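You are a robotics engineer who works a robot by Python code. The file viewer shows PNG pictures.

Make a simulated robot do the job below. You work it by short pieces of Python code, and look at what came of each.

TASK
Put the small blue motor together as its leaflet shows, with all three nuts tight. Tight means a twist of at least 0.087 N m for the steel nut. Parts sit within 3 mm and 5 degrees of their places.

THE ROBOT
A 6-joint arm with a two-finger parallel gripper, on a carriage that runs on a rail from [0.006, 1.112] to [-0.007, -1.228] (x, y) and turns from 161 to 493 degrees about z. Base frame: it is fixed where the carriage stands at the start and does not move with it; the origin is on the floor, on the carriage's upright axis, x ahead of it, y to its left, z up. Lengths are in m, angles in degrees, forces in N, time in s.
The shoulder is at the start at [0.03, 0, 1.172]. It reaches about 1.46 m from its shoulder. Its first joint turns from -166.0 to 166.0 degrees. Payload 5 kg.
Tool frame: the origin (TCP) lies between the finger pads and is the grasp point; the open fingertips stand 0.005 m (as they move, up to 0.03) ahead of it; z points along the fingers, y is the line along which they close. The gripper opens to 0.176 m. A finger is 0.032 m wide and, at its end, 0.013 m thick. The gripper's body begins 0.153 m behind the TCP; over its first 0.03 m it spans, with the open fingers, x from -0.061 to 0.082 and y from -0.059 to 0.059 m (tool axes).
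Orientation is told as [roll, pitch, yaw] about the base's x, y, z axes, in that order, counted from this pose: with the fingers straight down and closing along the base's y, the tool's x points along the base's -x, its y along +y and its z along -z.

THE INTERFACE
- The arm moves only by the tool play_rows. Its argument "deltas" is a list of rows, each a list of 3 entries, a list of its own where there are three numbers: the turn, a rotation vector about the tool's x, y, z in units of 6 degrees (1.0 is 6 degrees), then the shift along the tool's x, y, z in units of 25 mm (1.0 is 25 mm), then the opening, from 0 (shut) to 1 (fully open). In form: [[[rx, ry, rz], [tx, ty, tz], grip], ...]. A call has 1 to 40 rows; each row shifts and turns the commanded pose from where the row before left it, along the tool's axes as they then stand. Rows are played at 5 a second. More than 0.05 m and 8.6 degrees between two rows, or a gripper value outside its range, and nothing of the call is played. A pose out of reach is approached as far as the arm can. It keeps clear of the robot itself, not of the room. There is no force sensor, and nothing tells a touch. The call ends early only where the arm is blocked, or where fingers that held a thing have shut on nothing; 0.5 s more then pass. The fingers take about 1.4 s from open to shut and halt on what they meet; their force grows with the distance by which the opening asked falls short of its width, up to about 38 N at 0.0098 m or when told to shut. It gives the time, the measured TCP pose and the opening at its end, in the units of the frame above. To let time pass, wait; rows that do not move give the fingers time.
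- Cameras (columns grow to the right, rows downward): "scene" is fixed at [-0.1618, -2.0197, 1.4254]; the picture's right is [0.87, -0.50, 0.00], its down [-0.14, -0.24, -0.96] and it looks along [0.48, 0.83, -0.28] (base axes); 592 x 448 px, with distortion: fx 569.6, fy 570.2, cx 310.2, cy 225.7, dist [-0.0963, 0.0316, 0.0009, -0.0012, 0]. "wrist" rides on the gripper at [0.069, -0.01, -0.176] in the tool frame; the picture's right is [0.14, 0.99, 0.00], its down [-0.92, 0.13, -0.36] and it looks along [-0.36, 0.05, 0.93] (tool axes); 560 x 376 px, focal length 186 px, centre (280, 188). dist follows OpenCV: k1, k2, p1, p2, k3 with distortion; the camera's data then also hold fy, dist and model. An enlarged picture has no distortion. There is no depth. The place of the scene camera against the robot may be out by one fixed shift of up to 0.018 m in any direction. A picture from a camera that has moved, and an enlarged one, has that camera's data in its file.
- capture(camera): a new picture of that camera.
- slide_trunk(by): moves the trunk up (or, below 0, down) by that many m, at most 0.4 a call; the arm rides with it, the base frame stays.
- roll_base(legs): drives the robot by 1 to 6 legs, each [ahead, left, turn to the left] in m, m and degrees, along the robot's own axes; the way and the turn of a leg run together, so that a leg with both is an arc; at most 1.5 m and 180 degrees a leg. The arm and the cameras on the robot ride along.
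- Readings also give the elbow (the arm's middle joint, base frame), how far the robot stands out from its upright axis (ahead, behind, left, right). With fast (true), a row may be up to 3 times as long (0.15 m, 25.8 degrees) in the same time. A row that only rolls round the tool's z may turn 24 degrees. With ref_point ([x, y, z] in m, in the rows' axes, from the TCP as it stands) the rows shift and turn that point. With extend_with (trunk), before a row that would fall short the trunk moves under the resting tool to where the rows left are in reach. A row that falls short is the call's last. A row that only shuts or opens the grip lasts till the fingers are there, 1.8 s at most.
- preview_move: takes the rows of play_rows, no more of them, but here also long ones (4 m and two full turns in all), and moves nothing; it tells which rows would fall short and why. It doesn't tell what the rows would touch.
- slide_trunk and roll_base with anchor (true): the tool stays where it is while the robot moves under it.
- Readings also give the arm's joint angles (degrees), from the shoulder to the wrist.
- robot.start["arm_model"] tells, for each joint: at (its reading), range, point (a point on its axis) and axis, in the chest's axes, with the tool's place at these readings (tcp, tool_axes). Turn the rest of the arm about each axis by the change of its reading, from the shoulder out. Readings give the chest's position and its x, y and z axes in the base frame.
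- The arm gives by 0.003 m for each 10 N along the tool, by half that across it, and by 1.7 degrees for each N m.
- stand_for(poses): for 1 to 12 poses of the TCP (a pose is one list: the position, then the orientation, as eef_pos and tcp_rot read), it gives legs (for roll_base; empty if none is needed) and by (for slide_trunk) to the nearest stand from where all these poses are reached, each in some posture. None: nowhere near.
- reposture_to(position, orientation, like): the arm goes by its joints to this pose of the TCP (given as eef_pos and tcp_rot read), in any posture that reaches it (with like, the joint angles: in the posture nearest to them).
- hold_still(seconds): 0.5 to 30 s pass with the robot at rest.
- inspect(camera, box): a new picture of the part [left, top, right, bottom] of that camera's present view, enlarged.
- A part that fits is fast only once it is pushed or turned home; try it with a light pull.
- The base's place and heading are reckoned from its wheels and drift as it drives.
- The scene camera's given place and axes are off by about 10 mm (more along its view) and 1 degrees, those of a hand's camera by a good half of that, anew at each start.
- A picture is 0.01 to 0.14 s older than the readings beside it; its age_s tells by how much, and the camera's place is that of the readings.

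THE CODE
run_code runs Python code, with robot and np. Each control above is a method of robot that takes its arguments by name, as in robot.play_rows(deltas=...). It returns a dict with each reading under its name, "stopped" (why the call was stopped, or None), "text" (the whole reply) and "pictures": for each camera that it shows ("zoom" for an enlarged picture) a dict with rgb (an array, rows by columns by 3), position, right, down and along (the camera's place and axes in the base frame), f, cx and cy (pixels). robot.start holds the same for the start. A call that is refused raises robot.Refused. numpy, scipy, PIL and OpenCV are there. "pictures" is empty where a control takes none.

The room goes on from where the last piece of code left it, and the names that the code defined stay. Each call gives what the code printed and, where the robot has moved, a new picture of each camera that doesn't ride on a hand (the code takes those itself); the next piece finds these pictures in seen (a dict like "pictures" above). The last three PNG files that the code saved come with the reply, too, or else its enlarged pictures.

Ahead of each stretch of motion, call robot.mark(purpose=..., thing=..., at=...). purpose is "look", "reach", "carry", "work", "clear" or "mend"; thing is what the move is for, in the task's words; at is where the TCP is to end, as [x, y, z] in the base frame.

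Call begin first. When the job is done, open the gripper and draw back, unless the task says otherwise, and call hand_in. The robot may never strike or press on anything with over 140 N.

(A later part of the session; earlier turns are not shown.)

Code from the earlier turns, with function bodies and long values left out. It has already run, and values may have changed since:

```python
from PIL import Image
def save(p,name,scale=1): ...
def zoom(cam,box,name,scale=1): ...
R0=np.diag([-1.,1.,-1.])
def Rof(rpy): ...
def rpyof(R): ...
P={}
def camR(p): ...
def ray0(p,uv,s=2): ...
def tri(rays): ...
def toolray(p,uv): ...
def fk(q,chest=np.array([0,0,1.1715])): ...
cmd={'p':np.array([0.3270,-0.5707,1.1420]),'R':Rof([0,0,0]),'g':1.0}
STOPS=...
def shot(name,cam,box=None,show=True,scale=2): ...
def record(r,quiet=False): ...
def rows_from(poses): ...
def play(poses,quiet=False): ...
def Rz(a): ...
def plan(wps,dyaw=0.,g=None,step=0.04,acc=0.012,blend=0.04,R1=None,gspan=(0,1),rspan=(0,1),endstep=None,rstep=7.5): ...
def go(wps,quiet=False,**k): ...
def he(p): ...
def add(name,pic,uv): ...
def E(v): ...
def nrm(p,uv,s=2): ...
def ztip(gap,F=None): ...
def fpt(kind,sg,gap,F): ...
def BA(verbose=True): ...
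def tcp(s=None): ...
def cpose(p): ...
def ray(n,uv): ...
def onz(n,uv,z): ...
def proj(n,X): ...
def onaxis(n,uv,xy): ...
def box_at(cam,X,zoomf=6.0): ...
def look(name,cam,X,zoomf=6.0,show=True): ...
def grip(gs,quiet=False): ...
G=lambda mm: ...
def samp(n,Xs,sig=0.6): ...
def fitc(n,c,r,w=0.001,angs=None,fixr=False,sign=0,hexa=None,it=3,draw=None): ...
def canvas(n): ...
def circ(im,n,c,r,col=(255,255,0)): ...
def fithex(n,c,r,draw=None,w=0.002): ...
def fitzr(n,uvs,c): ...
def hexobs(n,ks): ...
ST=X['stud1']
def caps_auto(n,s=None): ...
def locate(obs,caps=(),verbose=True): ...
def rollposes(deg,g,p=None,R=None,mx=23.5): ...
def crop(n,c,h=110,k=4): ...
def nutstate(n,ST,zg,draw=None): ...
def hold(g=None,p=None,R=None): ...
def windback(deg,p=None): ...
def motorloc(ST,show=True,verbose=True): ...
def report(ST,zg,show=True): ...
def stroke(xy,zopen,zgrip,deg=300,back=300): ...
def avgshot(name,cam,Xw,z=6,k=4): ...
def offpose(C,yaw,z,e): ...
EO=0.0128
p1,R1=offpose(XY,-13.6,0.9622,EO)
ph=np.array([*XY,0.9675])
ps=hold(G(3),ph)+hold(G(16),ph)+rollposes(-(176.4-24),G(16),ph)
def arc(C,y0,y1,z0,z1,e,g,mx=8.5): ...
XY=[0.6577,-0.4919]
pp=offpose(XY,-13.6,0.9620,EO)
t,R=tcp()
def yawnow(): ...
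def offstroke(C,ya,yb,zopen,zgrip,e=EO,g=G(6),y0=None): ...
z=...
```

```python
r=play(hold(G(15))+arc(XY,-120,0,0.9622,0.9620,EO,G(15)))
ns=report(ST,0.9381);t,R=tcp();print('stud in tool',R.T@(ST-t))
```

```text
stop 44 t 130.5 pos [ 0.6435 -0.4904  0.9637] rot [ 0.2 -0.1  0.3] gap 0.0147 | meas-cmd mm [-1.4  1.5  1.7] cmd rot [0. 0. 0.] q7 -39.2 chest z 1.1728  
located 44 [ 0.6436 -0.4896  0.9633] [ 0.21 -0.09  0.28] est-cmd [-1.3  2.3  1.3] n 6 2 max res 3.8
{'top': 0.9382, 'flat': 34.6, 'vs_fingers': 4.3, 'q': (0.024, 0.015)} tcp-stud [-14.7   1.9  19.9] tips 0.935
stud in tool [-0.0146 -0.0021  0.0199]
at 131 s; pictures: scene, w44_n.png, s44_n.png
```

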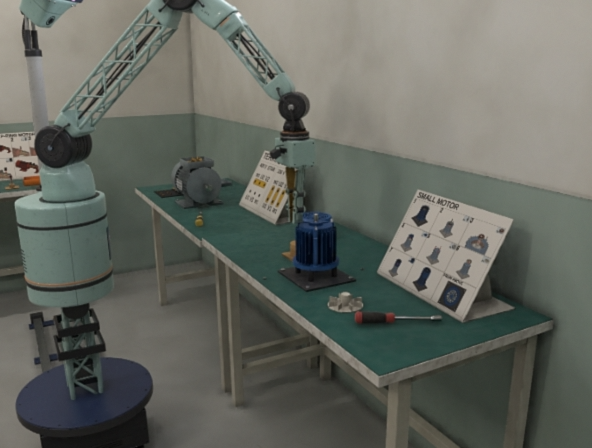

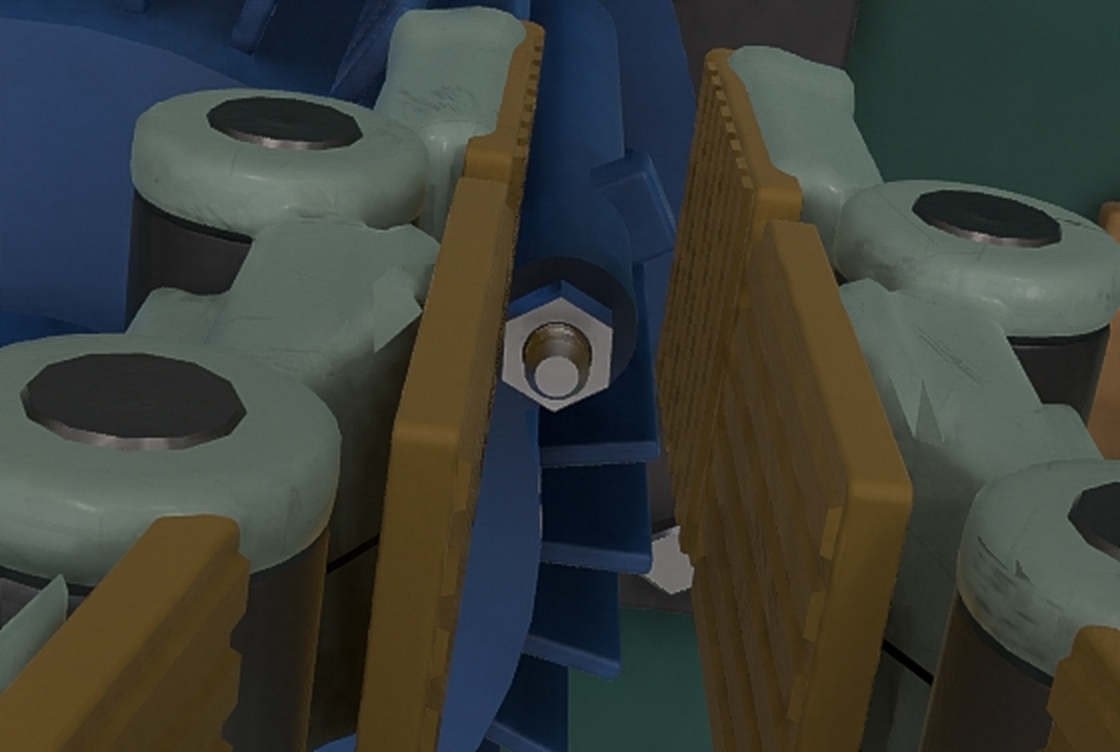

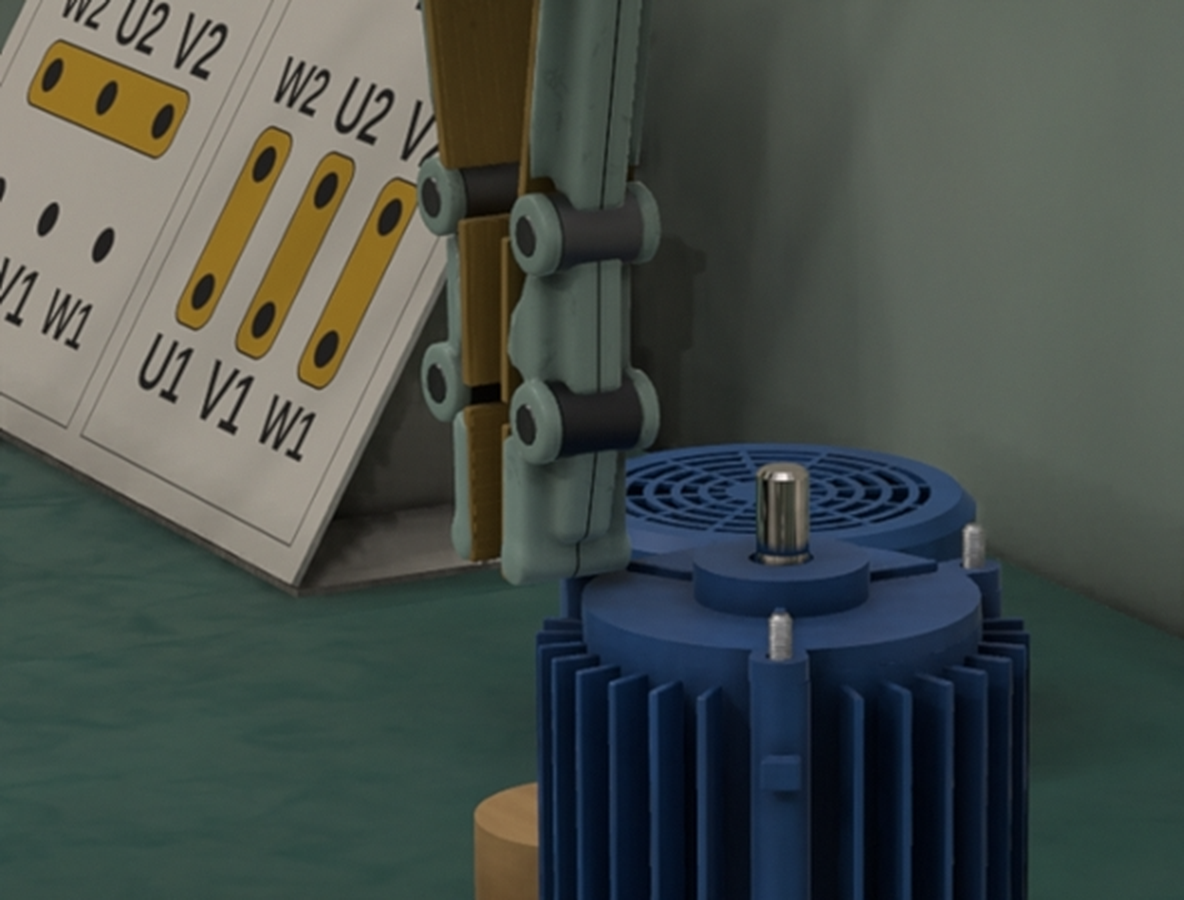

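```python
XY=[0.6577+0.0015,-0.4919-0.0016]
pp=offpose(XY,0,0.9613,EO)
r=play([(*pp,G(15))])
ns=report(ST,0.9381);t,R=tcp();print('stud in tool',R.T@(ST-t))
```

```text
stop 45 t 131.2 pos [ 0.6444 -0.4904  0.9635] rot [ 0.2 -0.1  0. ] gap 0.0141 | meas-cmd mm [-2.   3.1  2.2] cmd rot [0. 0. 0.] q7 -38.9 chest z 1.1728  
located 45 [ 0.6445 -0.4901  0.963 ] [ 0.18 -0.13  0.04] est-cmd [-1.9  3.4  1.7] n 4 2 max res 5.6
{'top': 0.9382, 'flat': 34.5, 'vs_fingers': 4.5, 'q': (0.024, 0.027)} tcp-stud [-13.8   1.5  19.6] tips 0.9348
stud in tool [-0.0137 -0.0016  0.0197]
at 131 s; pictures: scene, w45_n.png, s45_n.png
```

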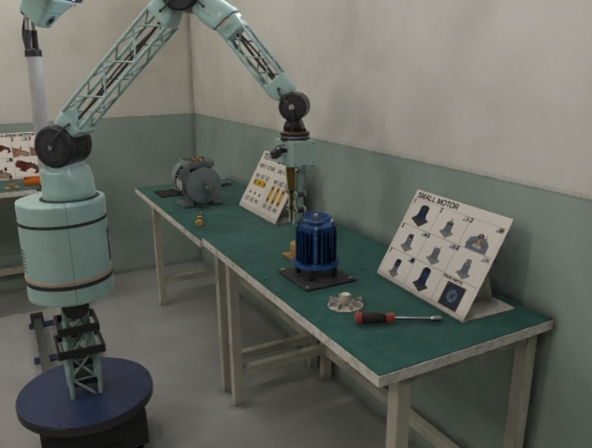

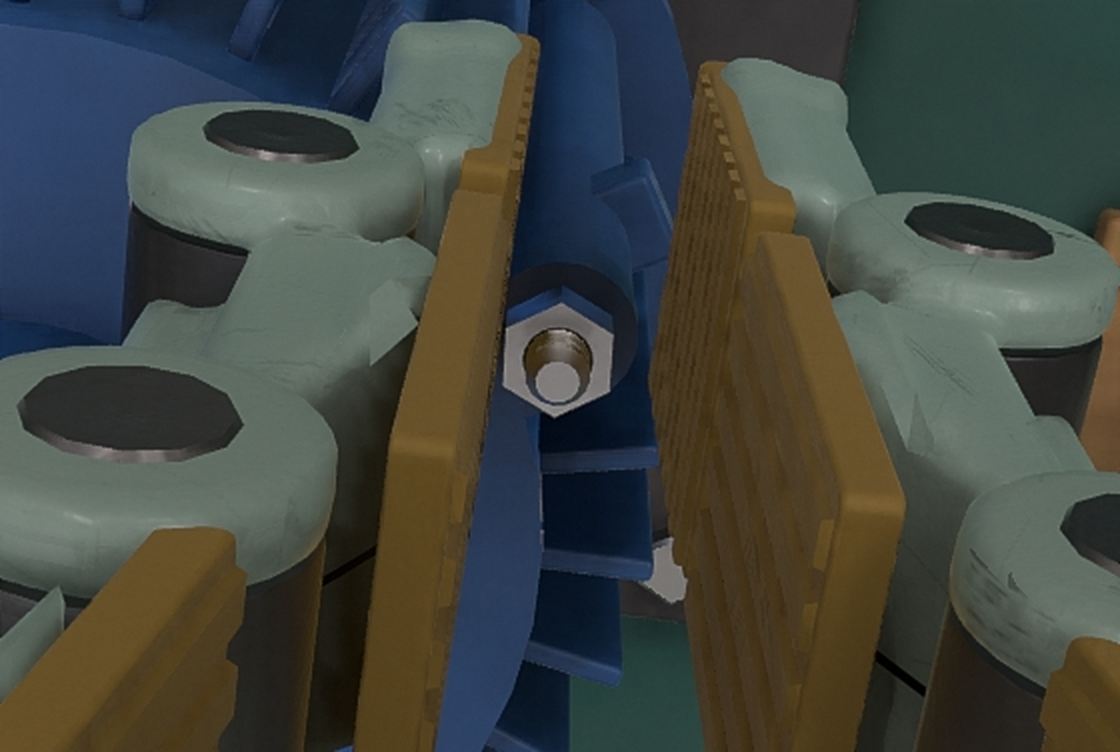

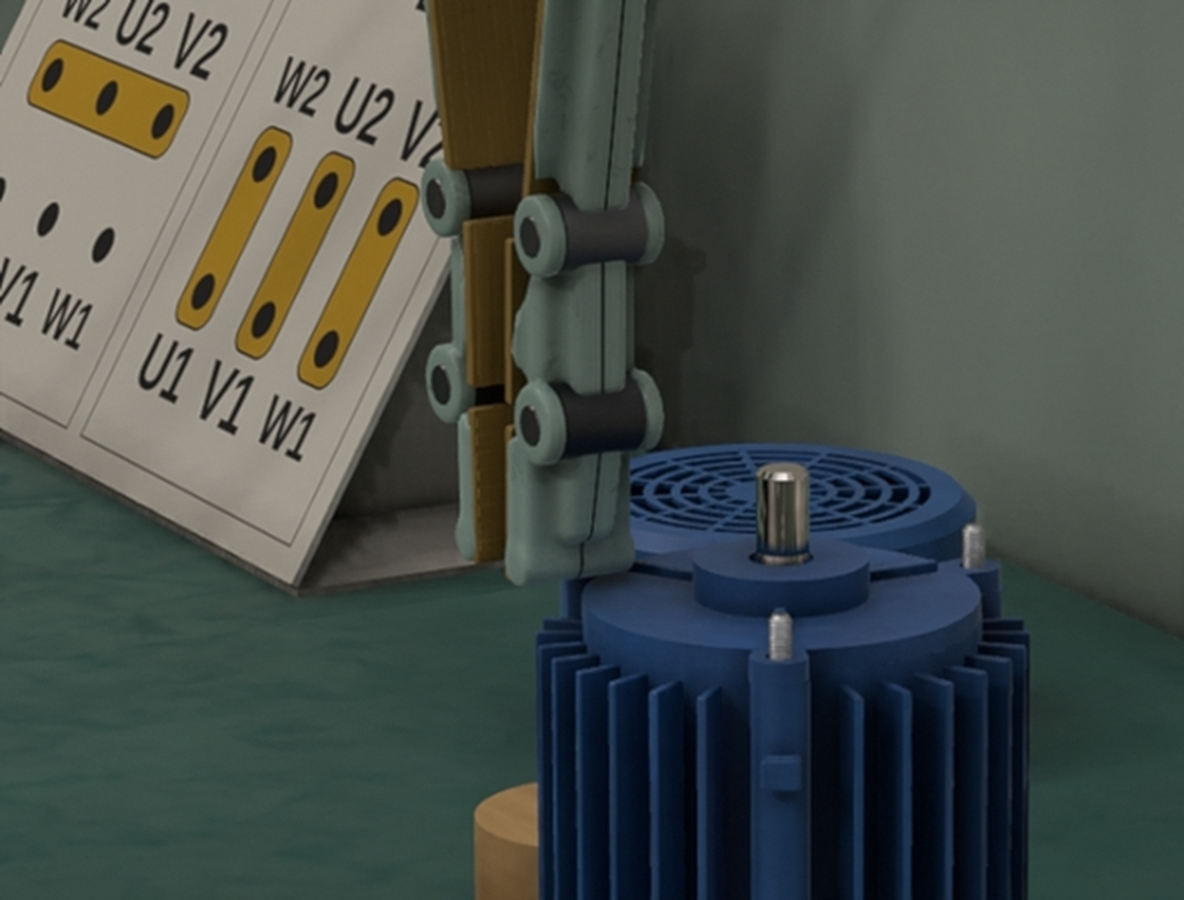

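```python
XY=[0.6578,-0.4920];EO=0.0144
robot.mark(purpose='work',thing='nut',at=list(offpose(XY,-110,0.9615,EO)[0]))
pp=offpose(XY,0,0.9613,EO)
r=play([(*pp,G(14)),(*pp,G(6))]+arc(XY,0,-112,0.9613,0.9610,EO,G(6)))
ns=report(ST,0.9378);t,R=tcp();print('stud in tool',R.T@(ST-t))
def seat(ST,name='seat'):
    n=f's{len(STOPS)-1}_z';avgshot(n,'scene',ST-[0,0,0.006],20)
    im=np.clip(canvas(n).astype(float)*2.2,0,255).astype(np.uint8);Image.fromarray(im).save(name+'.png')
seat(ST)
```

```text
stop 46 t 135.0 pos [ 0.6639 -0.4754  0.9624] rot [   0.4    0.2 -111.9] gap 0.01 | meas-cmd mm [0.7 3.2 1.4] cmd rot [   0.    0. -112.] q7 74.8 chest z 1.1728  
located 46 [ 0.6643 -0.4759  0.9625] [   0.29    0.2  -111.91] est-cmd [1.1 2.8 1.5] n 7 2 max res 3.4
{'top': 0.9378, 'flat': 41.0, 'vs_fingers': 2.9, 'q': (0.027, 0.028)} tcp-stud [ 6.  15.7 19.2] tips 0.9348
stud in tool [-0.0169  0.0002  0.0191]
at 135 s; pictures: scene, w46_n.png, s46_n.png, seat.png
```

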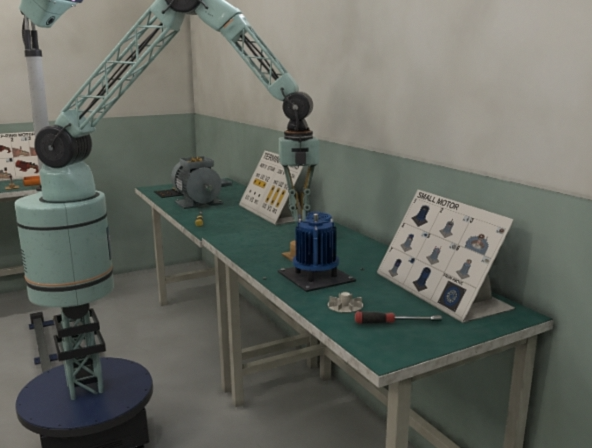

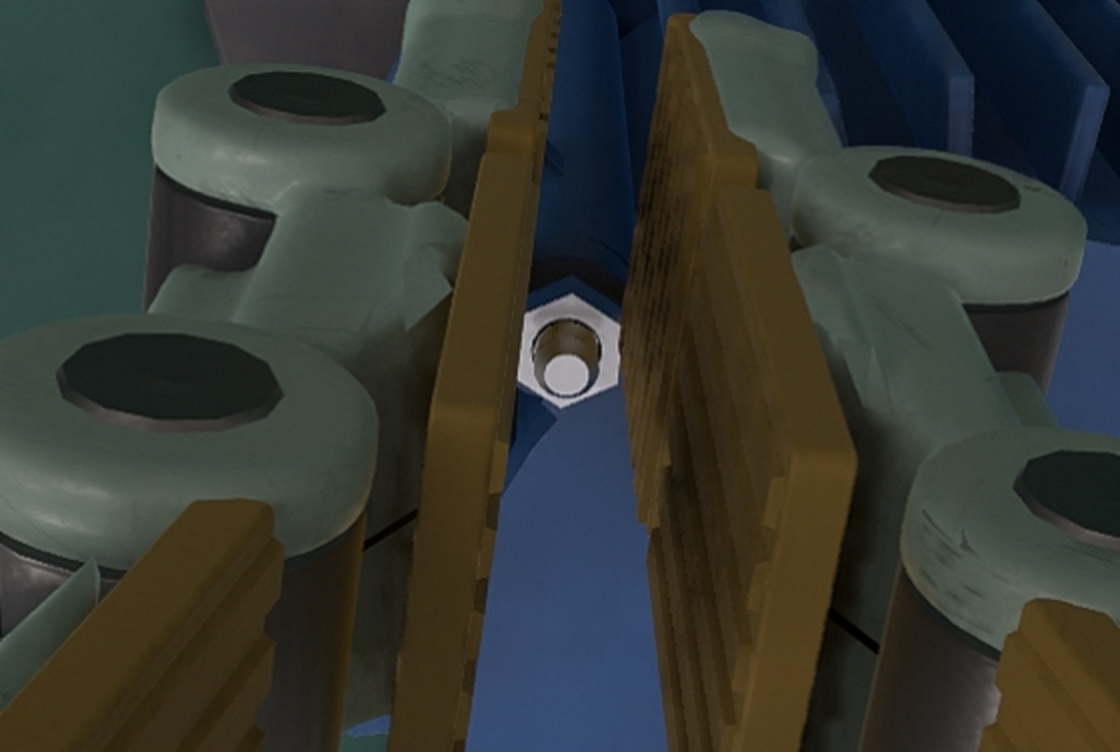

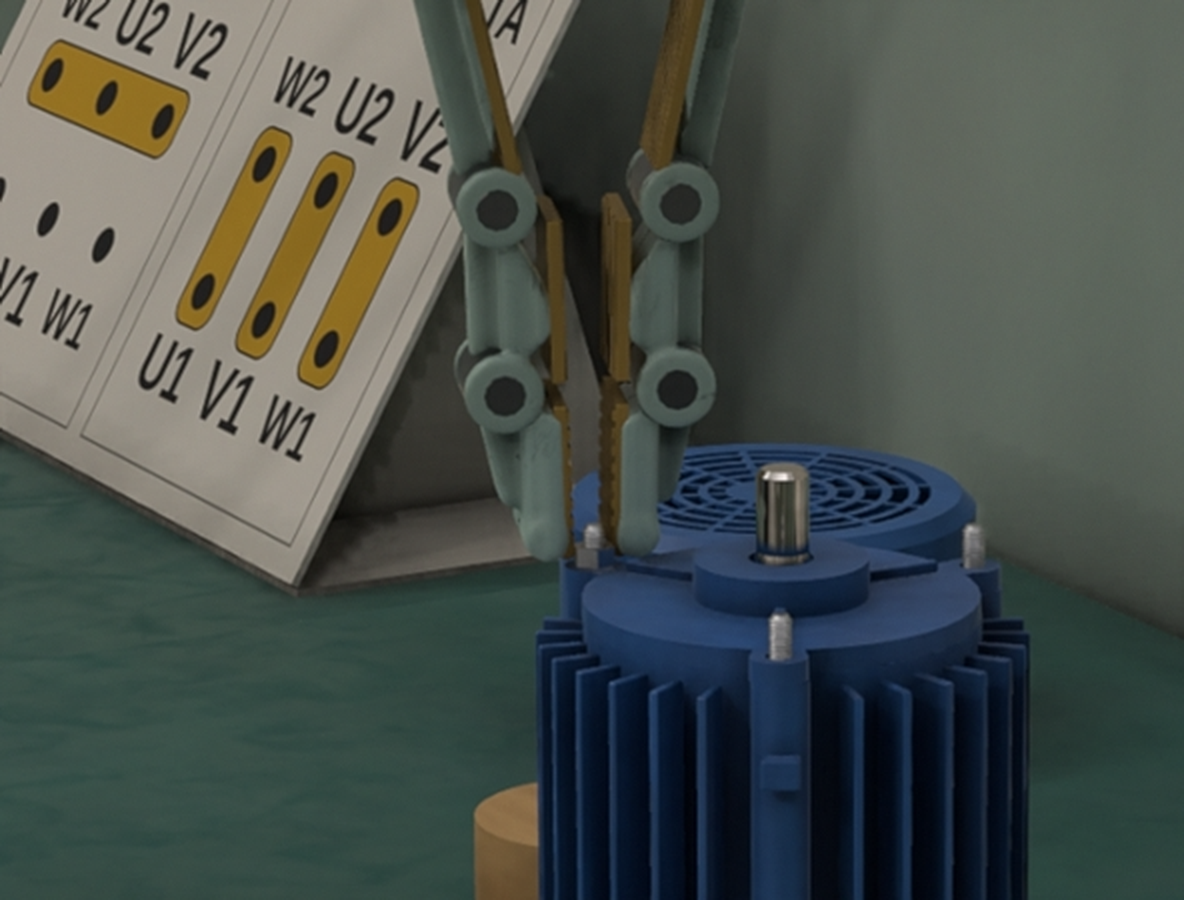

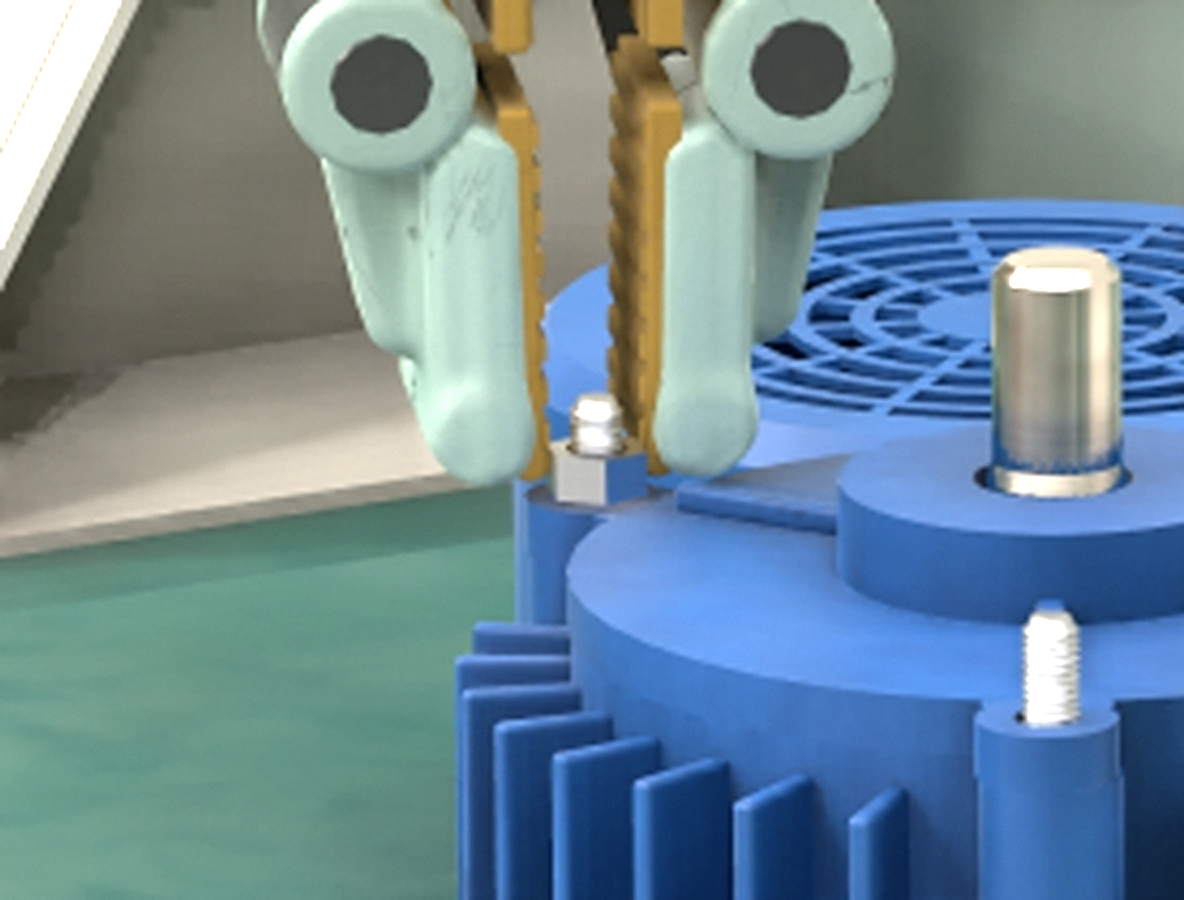

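```python
def arc2(C0,C1,y0,y1,z0,z1,e0,e1,g,mx=8.5):
    n=1
    while True:
        w=np.ones(n)
        if n>=3: w[0]=w[-1]=0.6
        if abs(y1-y0)/w.sum()<=mx: break
        n+=1
    C0,C1=np.array(C0),np.array(C1)
    return [(*offpose(C0+(C1-C0)*u,y0+(y1-y0)*u,z0+(z1-z0)*u,e0+(e1-e0)*u),g) for u in np.cumsum(w)/w.sum()]
r=play(hold(G(17))+arc2(XY,XY,-112,-49,0.9618,0.9613,EO,0.0105,G(17)))
ns=report(ST,0.9378);t,R=tcp();print('stud in tool',R.T@(ST-t))
```

```text
stop 47 t 137.7 pos [ 0.6507 -0.4828  0.9629] rot [  0.2   0.2 -48.7] gap 0.0173 | meas-cmd mm [-0.2  1.3  1.6] cmd rot [  0.   0. -49.] q7 10.4 chest z 1.1728  
located 47 [ 0.6501 -0.482   0.9622] [  0.26   0.16 -48.66] est-cmd [-0.8  2.   0.9] n 4 0 max res 1.6
{'top': 0.9378, 'flat': 40.6, 'vs_fingers': -0.7, 'q': (0.024, 0.015)} tcp-stud [-8.2  9.6 18.9] tips 0.9337
stud in tool [-0.0127 -0.0002  0.0188]
at 138 s; pictures: scene, w47_n.png, s47_n.png
```

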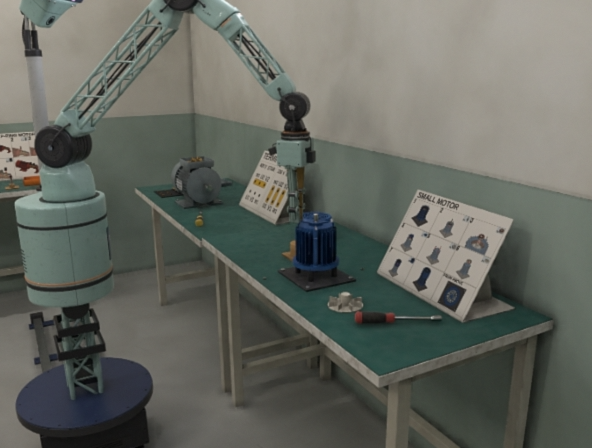

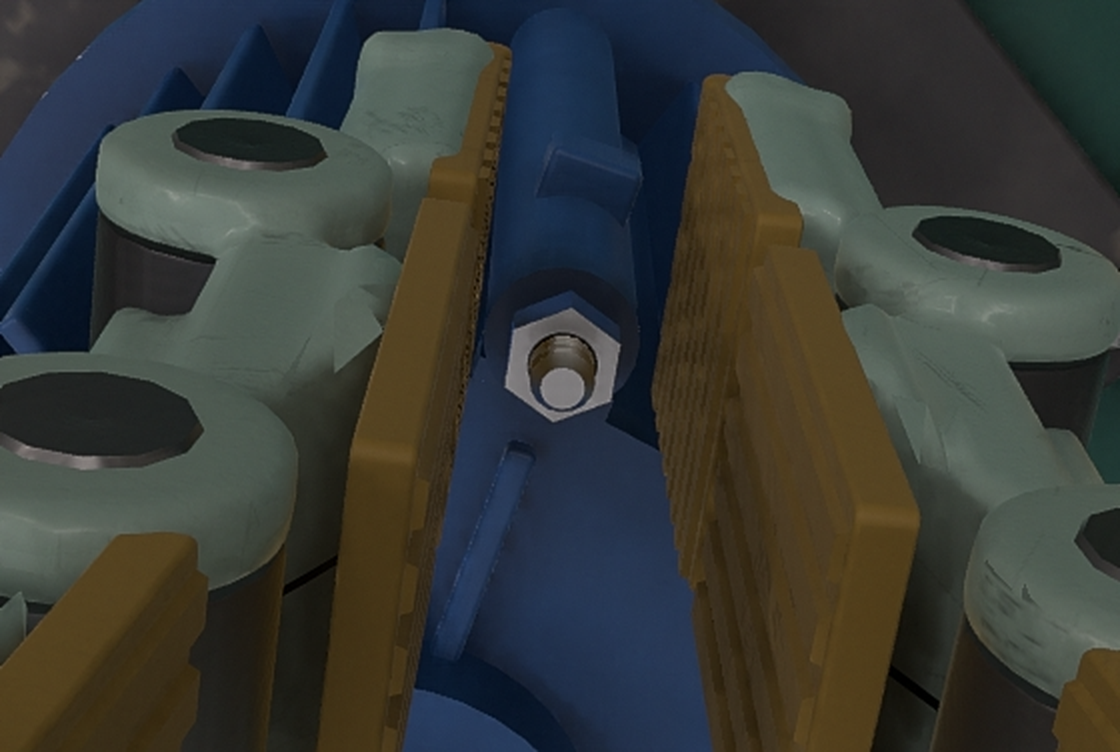

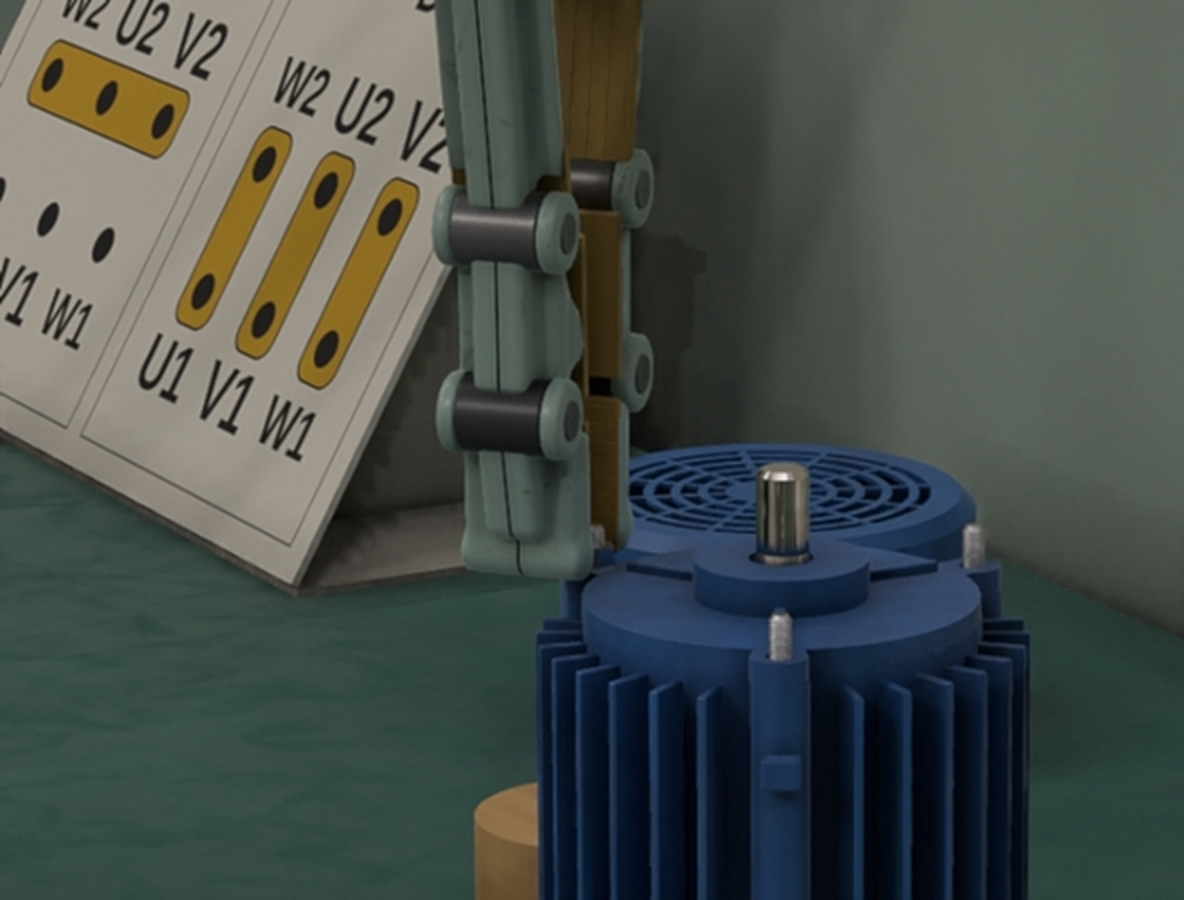

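```python
def resync(k=1.0):
    t,_=tcp(); cmd['p']=cmd['p']+k*(t-cmd['p'])
resync(0.9)
XY=ST[:2].copy();ET=0.010
robot.mark(purpose='work',thing='nut',at=list(offpose(XY,-95,0.9613,ET)[0]))
pp=offpose(XY,-49,0.9613,ET)
r=play([(*pp,G(14)),(*pp,G(14)),(*pp,0)]+arc(XY,-49,-95,0.9613,0.9612,ET,0,mx=7))
ns=report(ST,0.9376);t,R=tcp();print('stud in tool',R.T@(ST-t))
```

```text
stop 48 t 140.8 pos [ 0.6593 -0.4812  0.9621] rot [ -0.2   0.1 -95.1] gap 0.01 | meas-cmd mm [0.1 0.4 0.9] cmd rot [  0.   0. -95.] q7 57.7 chest z 1.1728  
located 48 [ 0.6593 -0.4813  0.9616] [ -0.08   0.08 -94.88] est-cmd [0.1 0.3 0.4] n 7 2 max res 4.8
{'top': 0.9377, 'flat': 54.8, 'vs_fingers': -0.3, 'q': (0.019, 0.029)} tcp-stud [ 1.  10.3 18.2] tips 0.9338
stud in tool [-0.0104 -0.0001  0.0182]
at 141 s; pictures: scene, w48_n.png, s48_n.png
```

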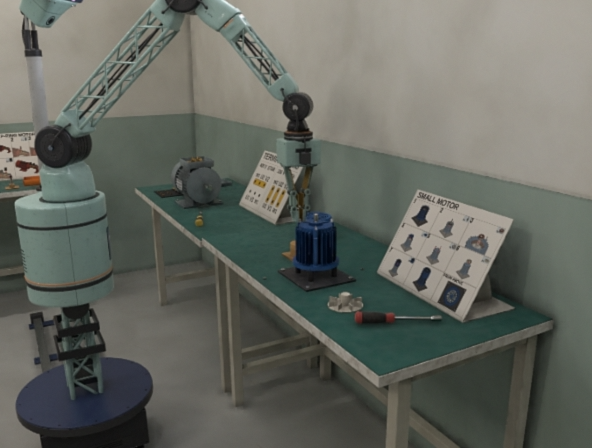

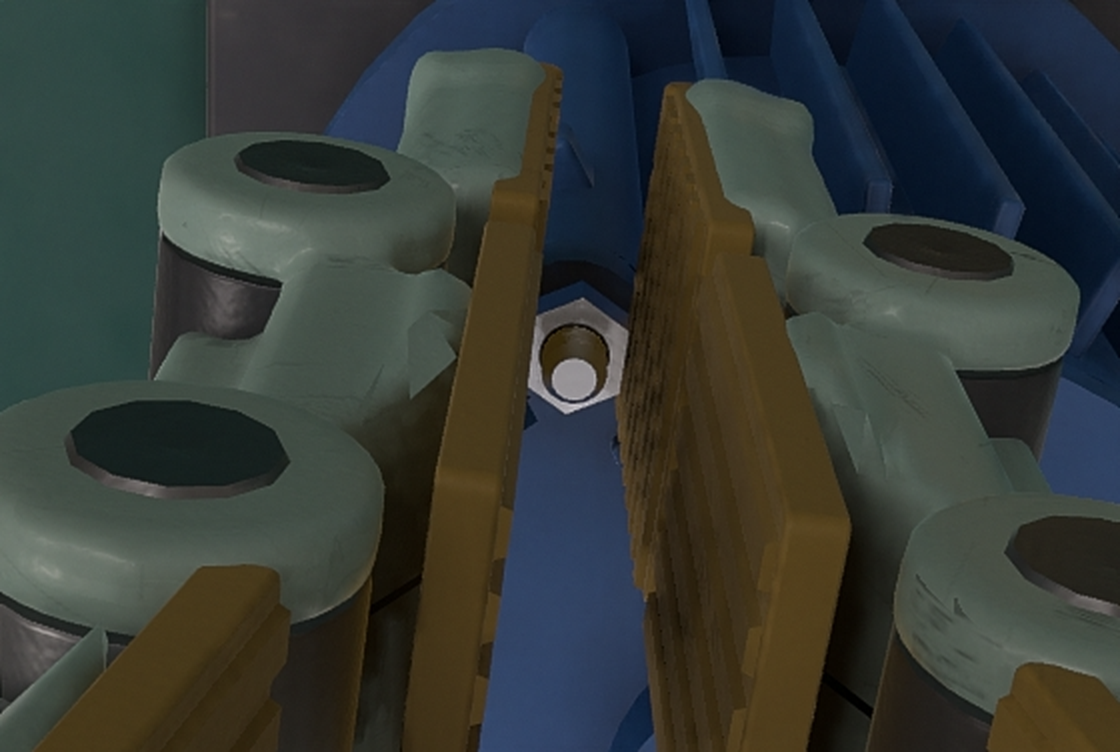

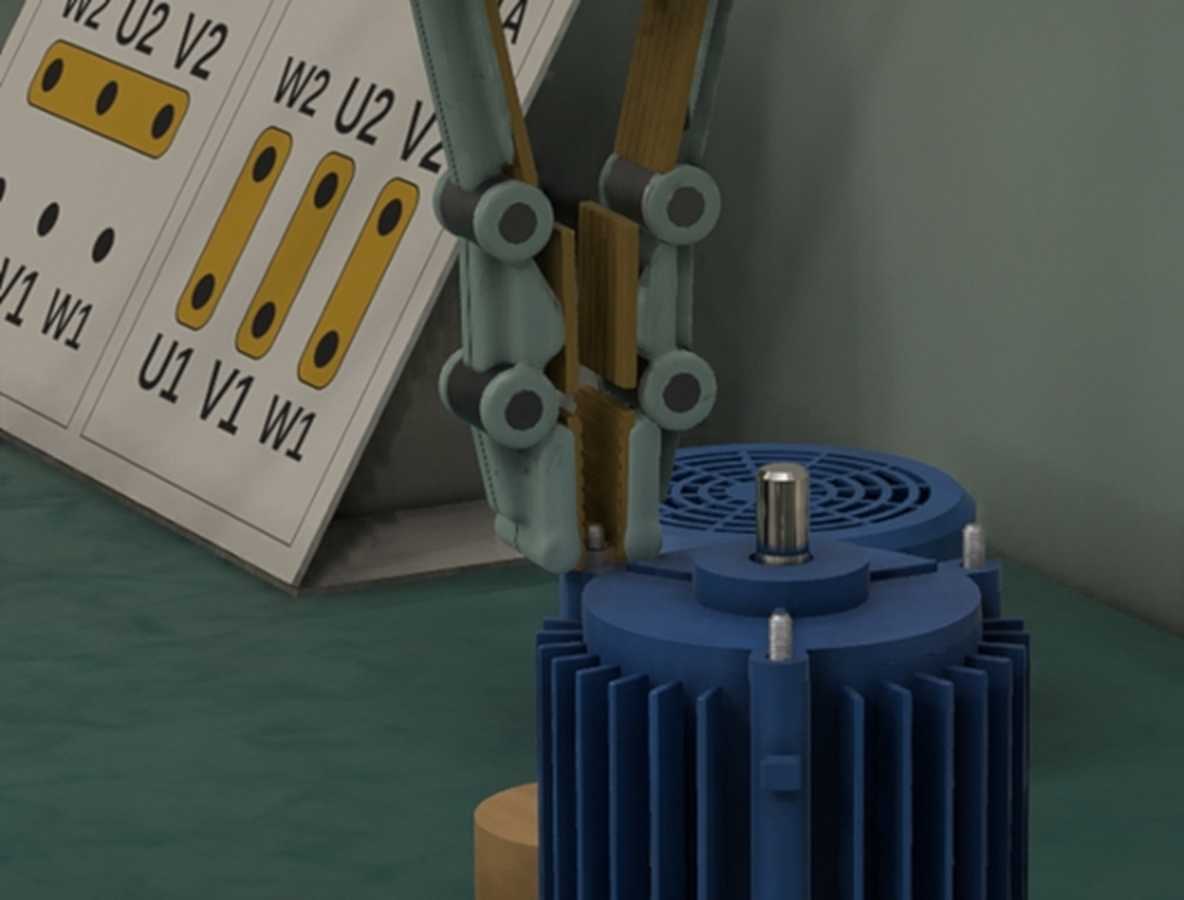

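```python
def showlast():
    s=len(STOPS)-1;save(P[f'w{s}_n'],'a.png',2);save(P[f's{s}_n'],'b.png',2)
for i in range(3):
    r=offstroke(XY,-35,-95,0.9620,0.9613,e=ET,g=0)
    ns=report(ST,0.9374,show=False)
    if r['stopped'] or abs(r['finger_gap']-0.010)>0.00025 or abs(ns['vs_fingers'])>2 or abs(r['tcp_rot'][2]+95)>0.6: break
showlast()
```

```text
stop 49 t 145.8 pos [ 0.6585 -0.4817  0.9643] rot [  0.3   0.3 -94.9] gap 0.01 | meas-cmd mm [-0.7 -0.1  3.3] cmd rot [  0.   0. -95.] q7 56.9 chest z 1.1728  
located 49 [ 0.6589 -0.4817  0.9623] [  0.34   0.19 -94.8 ] est-cmd [-0.2 -0.1  1.3] n 6 2 max res 4.4
{'top': 0.9375, 'flat': 55.7, 'vs_fingers': 0.5, 'q': (0.018, 0.028)} tcp-stud [ 0.7  9.9 18.9] tips 0.9345
stop 50 t 150.8 pos [ 0.6586 -0.4812  0.9644] rot [  0.    0.1 -94.7] gap 0.01 | meas-cmd mm [-0.6  0.4  3.4] cmd rot [  0.   0. -95.] q7 57.1 chest z 1.1728  
located 50 [ 0.6591 -0.4811  0.9624] [  0.07   0.13 -94.76] est-cmd [-0.   0.5  1.4] n 6 2 max res 4.9
{'top': 0.9373, 'flat': 55.1, 'vs_fingers': -0.1, 'q': (0.024, 0.027)} tcp-stud [ 0.8 10.5 19. ] tips 0.9346
stop 51 t 155.9 pos [ 0.659  -0.4808  0.9633] rot [  0.    0.1 -94.7] gap 0.01 | meas-cmd mm [-0.2  0.8  2.3] cmd rot [  0.   0. -95.] q7 57.2 chest z 1.1728  
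located 51 [ 0.6592 -0.4809  0.9625] [  0.11   0.09 -94.7 ] est-cmd [0.  0.7 1.5] n 6 2 max res 3.3
{'top': 0.9372, 'flat': 57.7, 'vs_fingers': 2.4, 'q': (0.023, 0.027)} tcp-stud [ 0.9 10.7 19.1] tips 0.9348
at 156 s; pictures: scene, a.png, b.png
```

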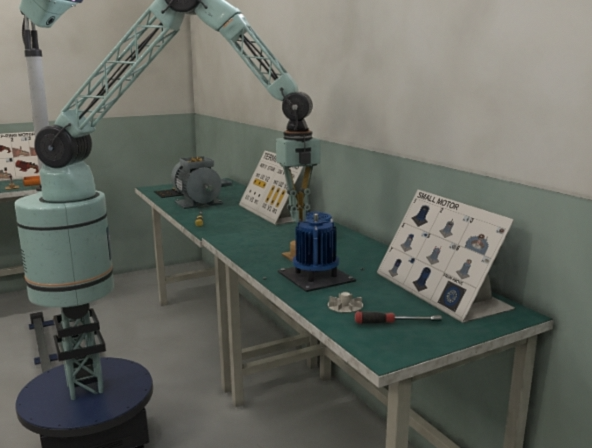

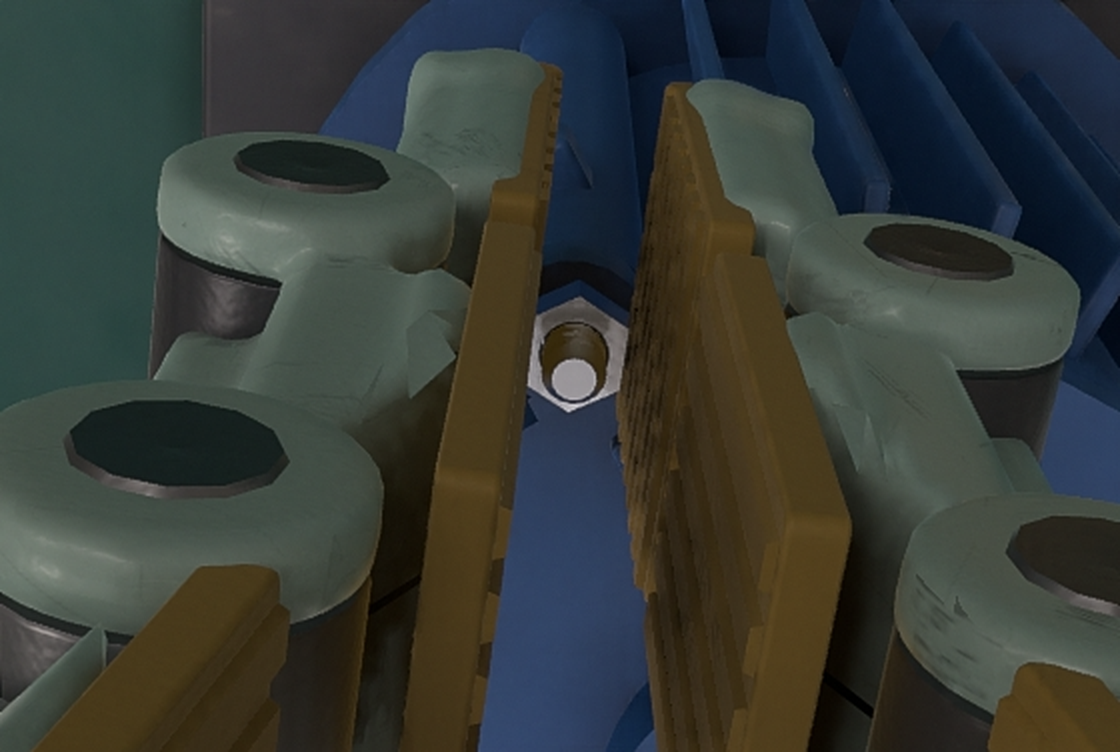

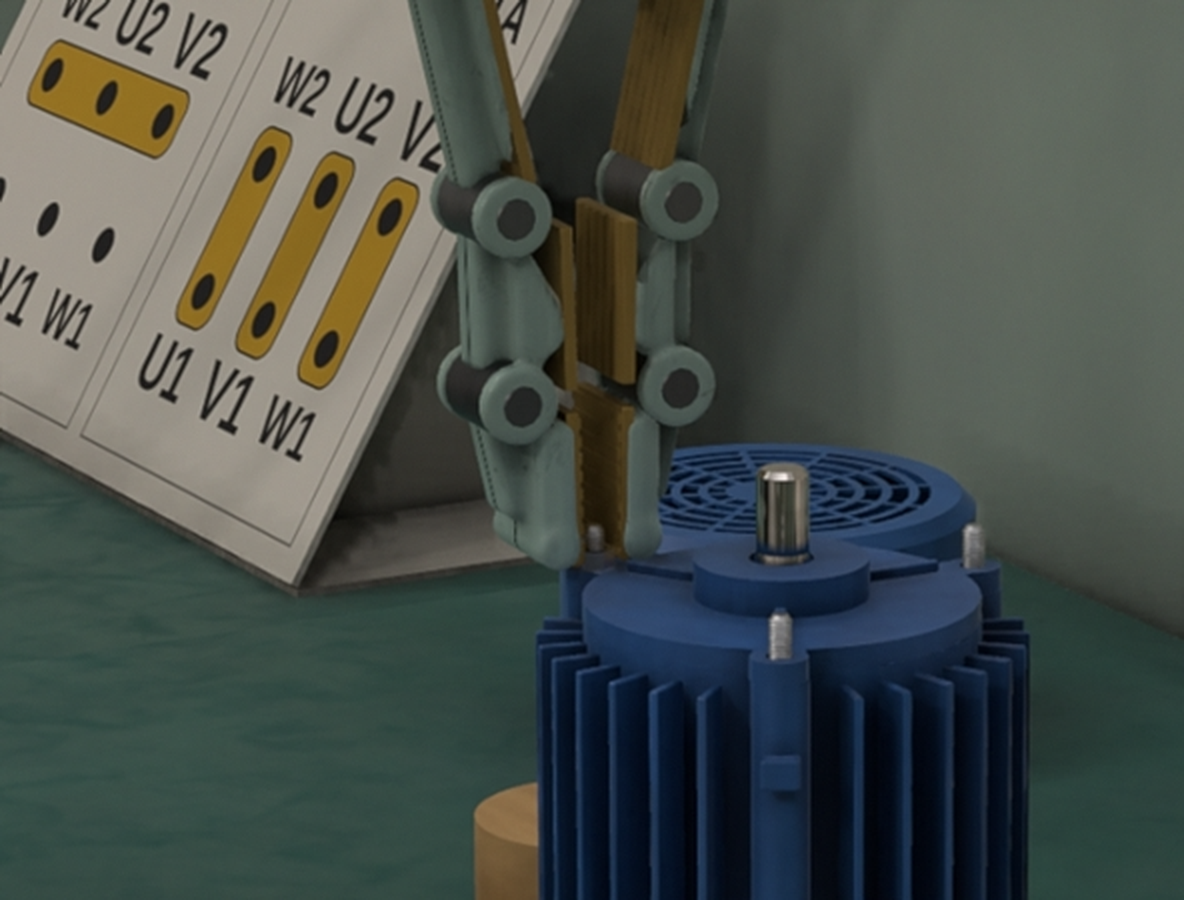

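```python
r=play(hold(G(15))+arc(XY,-95,-32.5,0.9615,0.9610,ET,G(15)))
ns=report(ST,0.9372,show=False);t,R=tcp();print('stud in tool',R.T@(ST-t))
resync(0.8)
pp=offpose(XY,-32.5,0.9610,ET)
robot.mark(purpose='work',thing='nut',at=list(offpose(XY,-60,0.9610,ET)[0]))
r=play([(*pp,G(15)),(*pp,0)]+arc(XY,-32.5,-47.5,0.9610,0.9608,ET,0,mx=5))
ns=report(ST,0.9372)
```

```text
stop 52 t 158.8 pos [ 0.6503 -0.4856  0.9621] rot [ -0.2   0.  -32.3] gap 0.0151 | meas-cmd mm [0.4 0.6 1.1] cmd rot [  0.    0.  -32.5] q7 -5.4 chest z 1.1728  
located 52 [ 0.6502 -0.4856  0.9622] [ -0.15  -0.04 -32.29] est-cmd [0.4 0.6 1.2] n 4 0 max res 2.0
{'top': 0.9372, 'flat': 58.0, 'vs_fingers': 0.3, 'q': (0.024, 0.027)} tcp-stud [-8.1  6.  18.8] tips 0.9339
stud in tool [-0.01   -0.0007  0.0188]
stop 53 t 160.7 pos [ 0.6523 -0.4847  0.9612] rot [ -0.1   0.1 -47. ] gap 0.0106 | meas-cmd mm [ 0.8 -0.5  0.4] cmd rot [  0.    0.  -47.5] q7 9.2 chest z 1.1728  
located 53 [ 0.6515 -0.4844  0.961 ] [ -0.1    0.1  -47.03] est-cmd [-0.  -0.2  0.2] n 7 0 max res 6.8
{'top': 0.9372, 'flat': 47.6, 'vs_fingers': 4.6, 'q': (0.018, 0.015)} tcp-stud [-6.8  7.2 17.6] tips 0.9331
at 161 s; pictures: scene, w53_n.png, s53_n.png
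```

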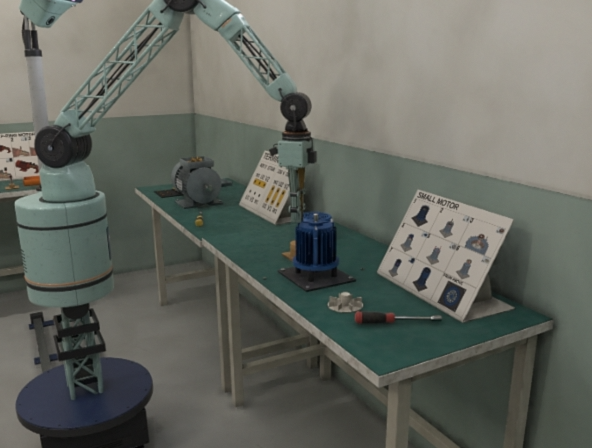

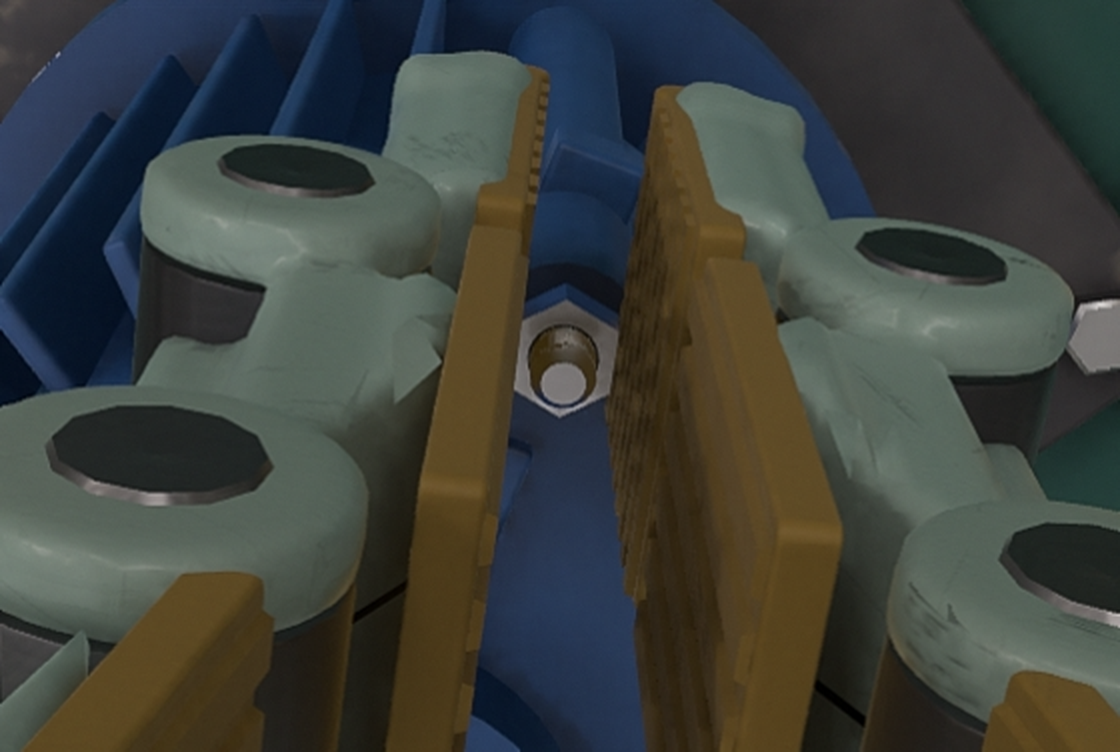

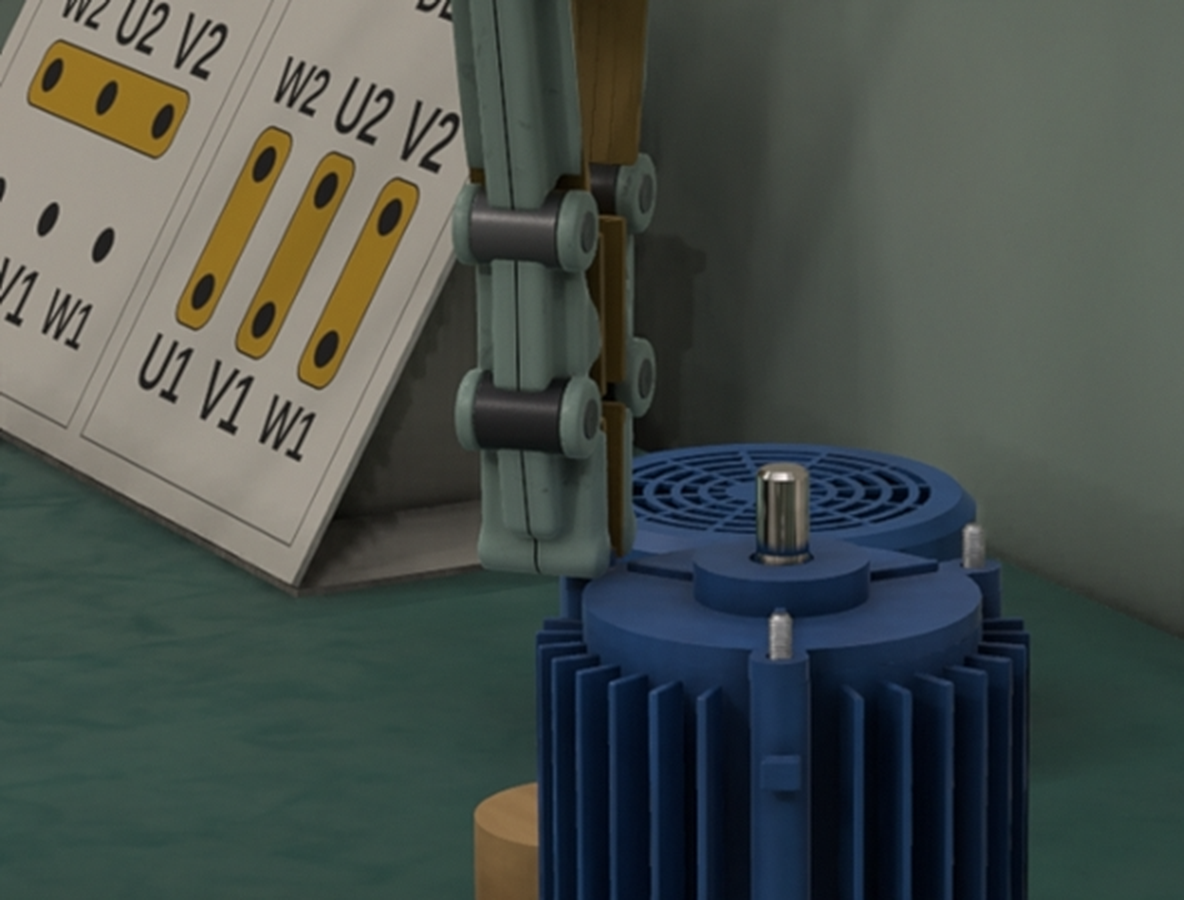

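```python
r=play(arc(XY,-47.5,-57.5,0.9608,0.9606,ET,0,mx=5))
ns=report(ST,0.9372)
```

```text
stop 54 t 161.4 pos [ 0.6526 -0.4818  0.9614] rot [ -0.1   0.2 -57.2] gap 0.0108 | meas-cmd mm [-0.3  1.4  0.8] cmd rot [  0.    0.  -57.5] q7 19.1 chest z 1.1728  
located 54 [ 0.6525 -0.4827  0.9614] [  0.02   0.22 -57.14] est-cmd [-0.4  0.5  0.8] n 4 2 max res 5.4
{'top': 0.9372, 'flat': 46.8, 'vs_fingers': 13.9, 'q': (0.021, 0.028)} tcp-stud [-5.8  8.9 18.1] tips 0.9336
at 161 s; pictures: scene, w54_n.png, s54_n.png
```

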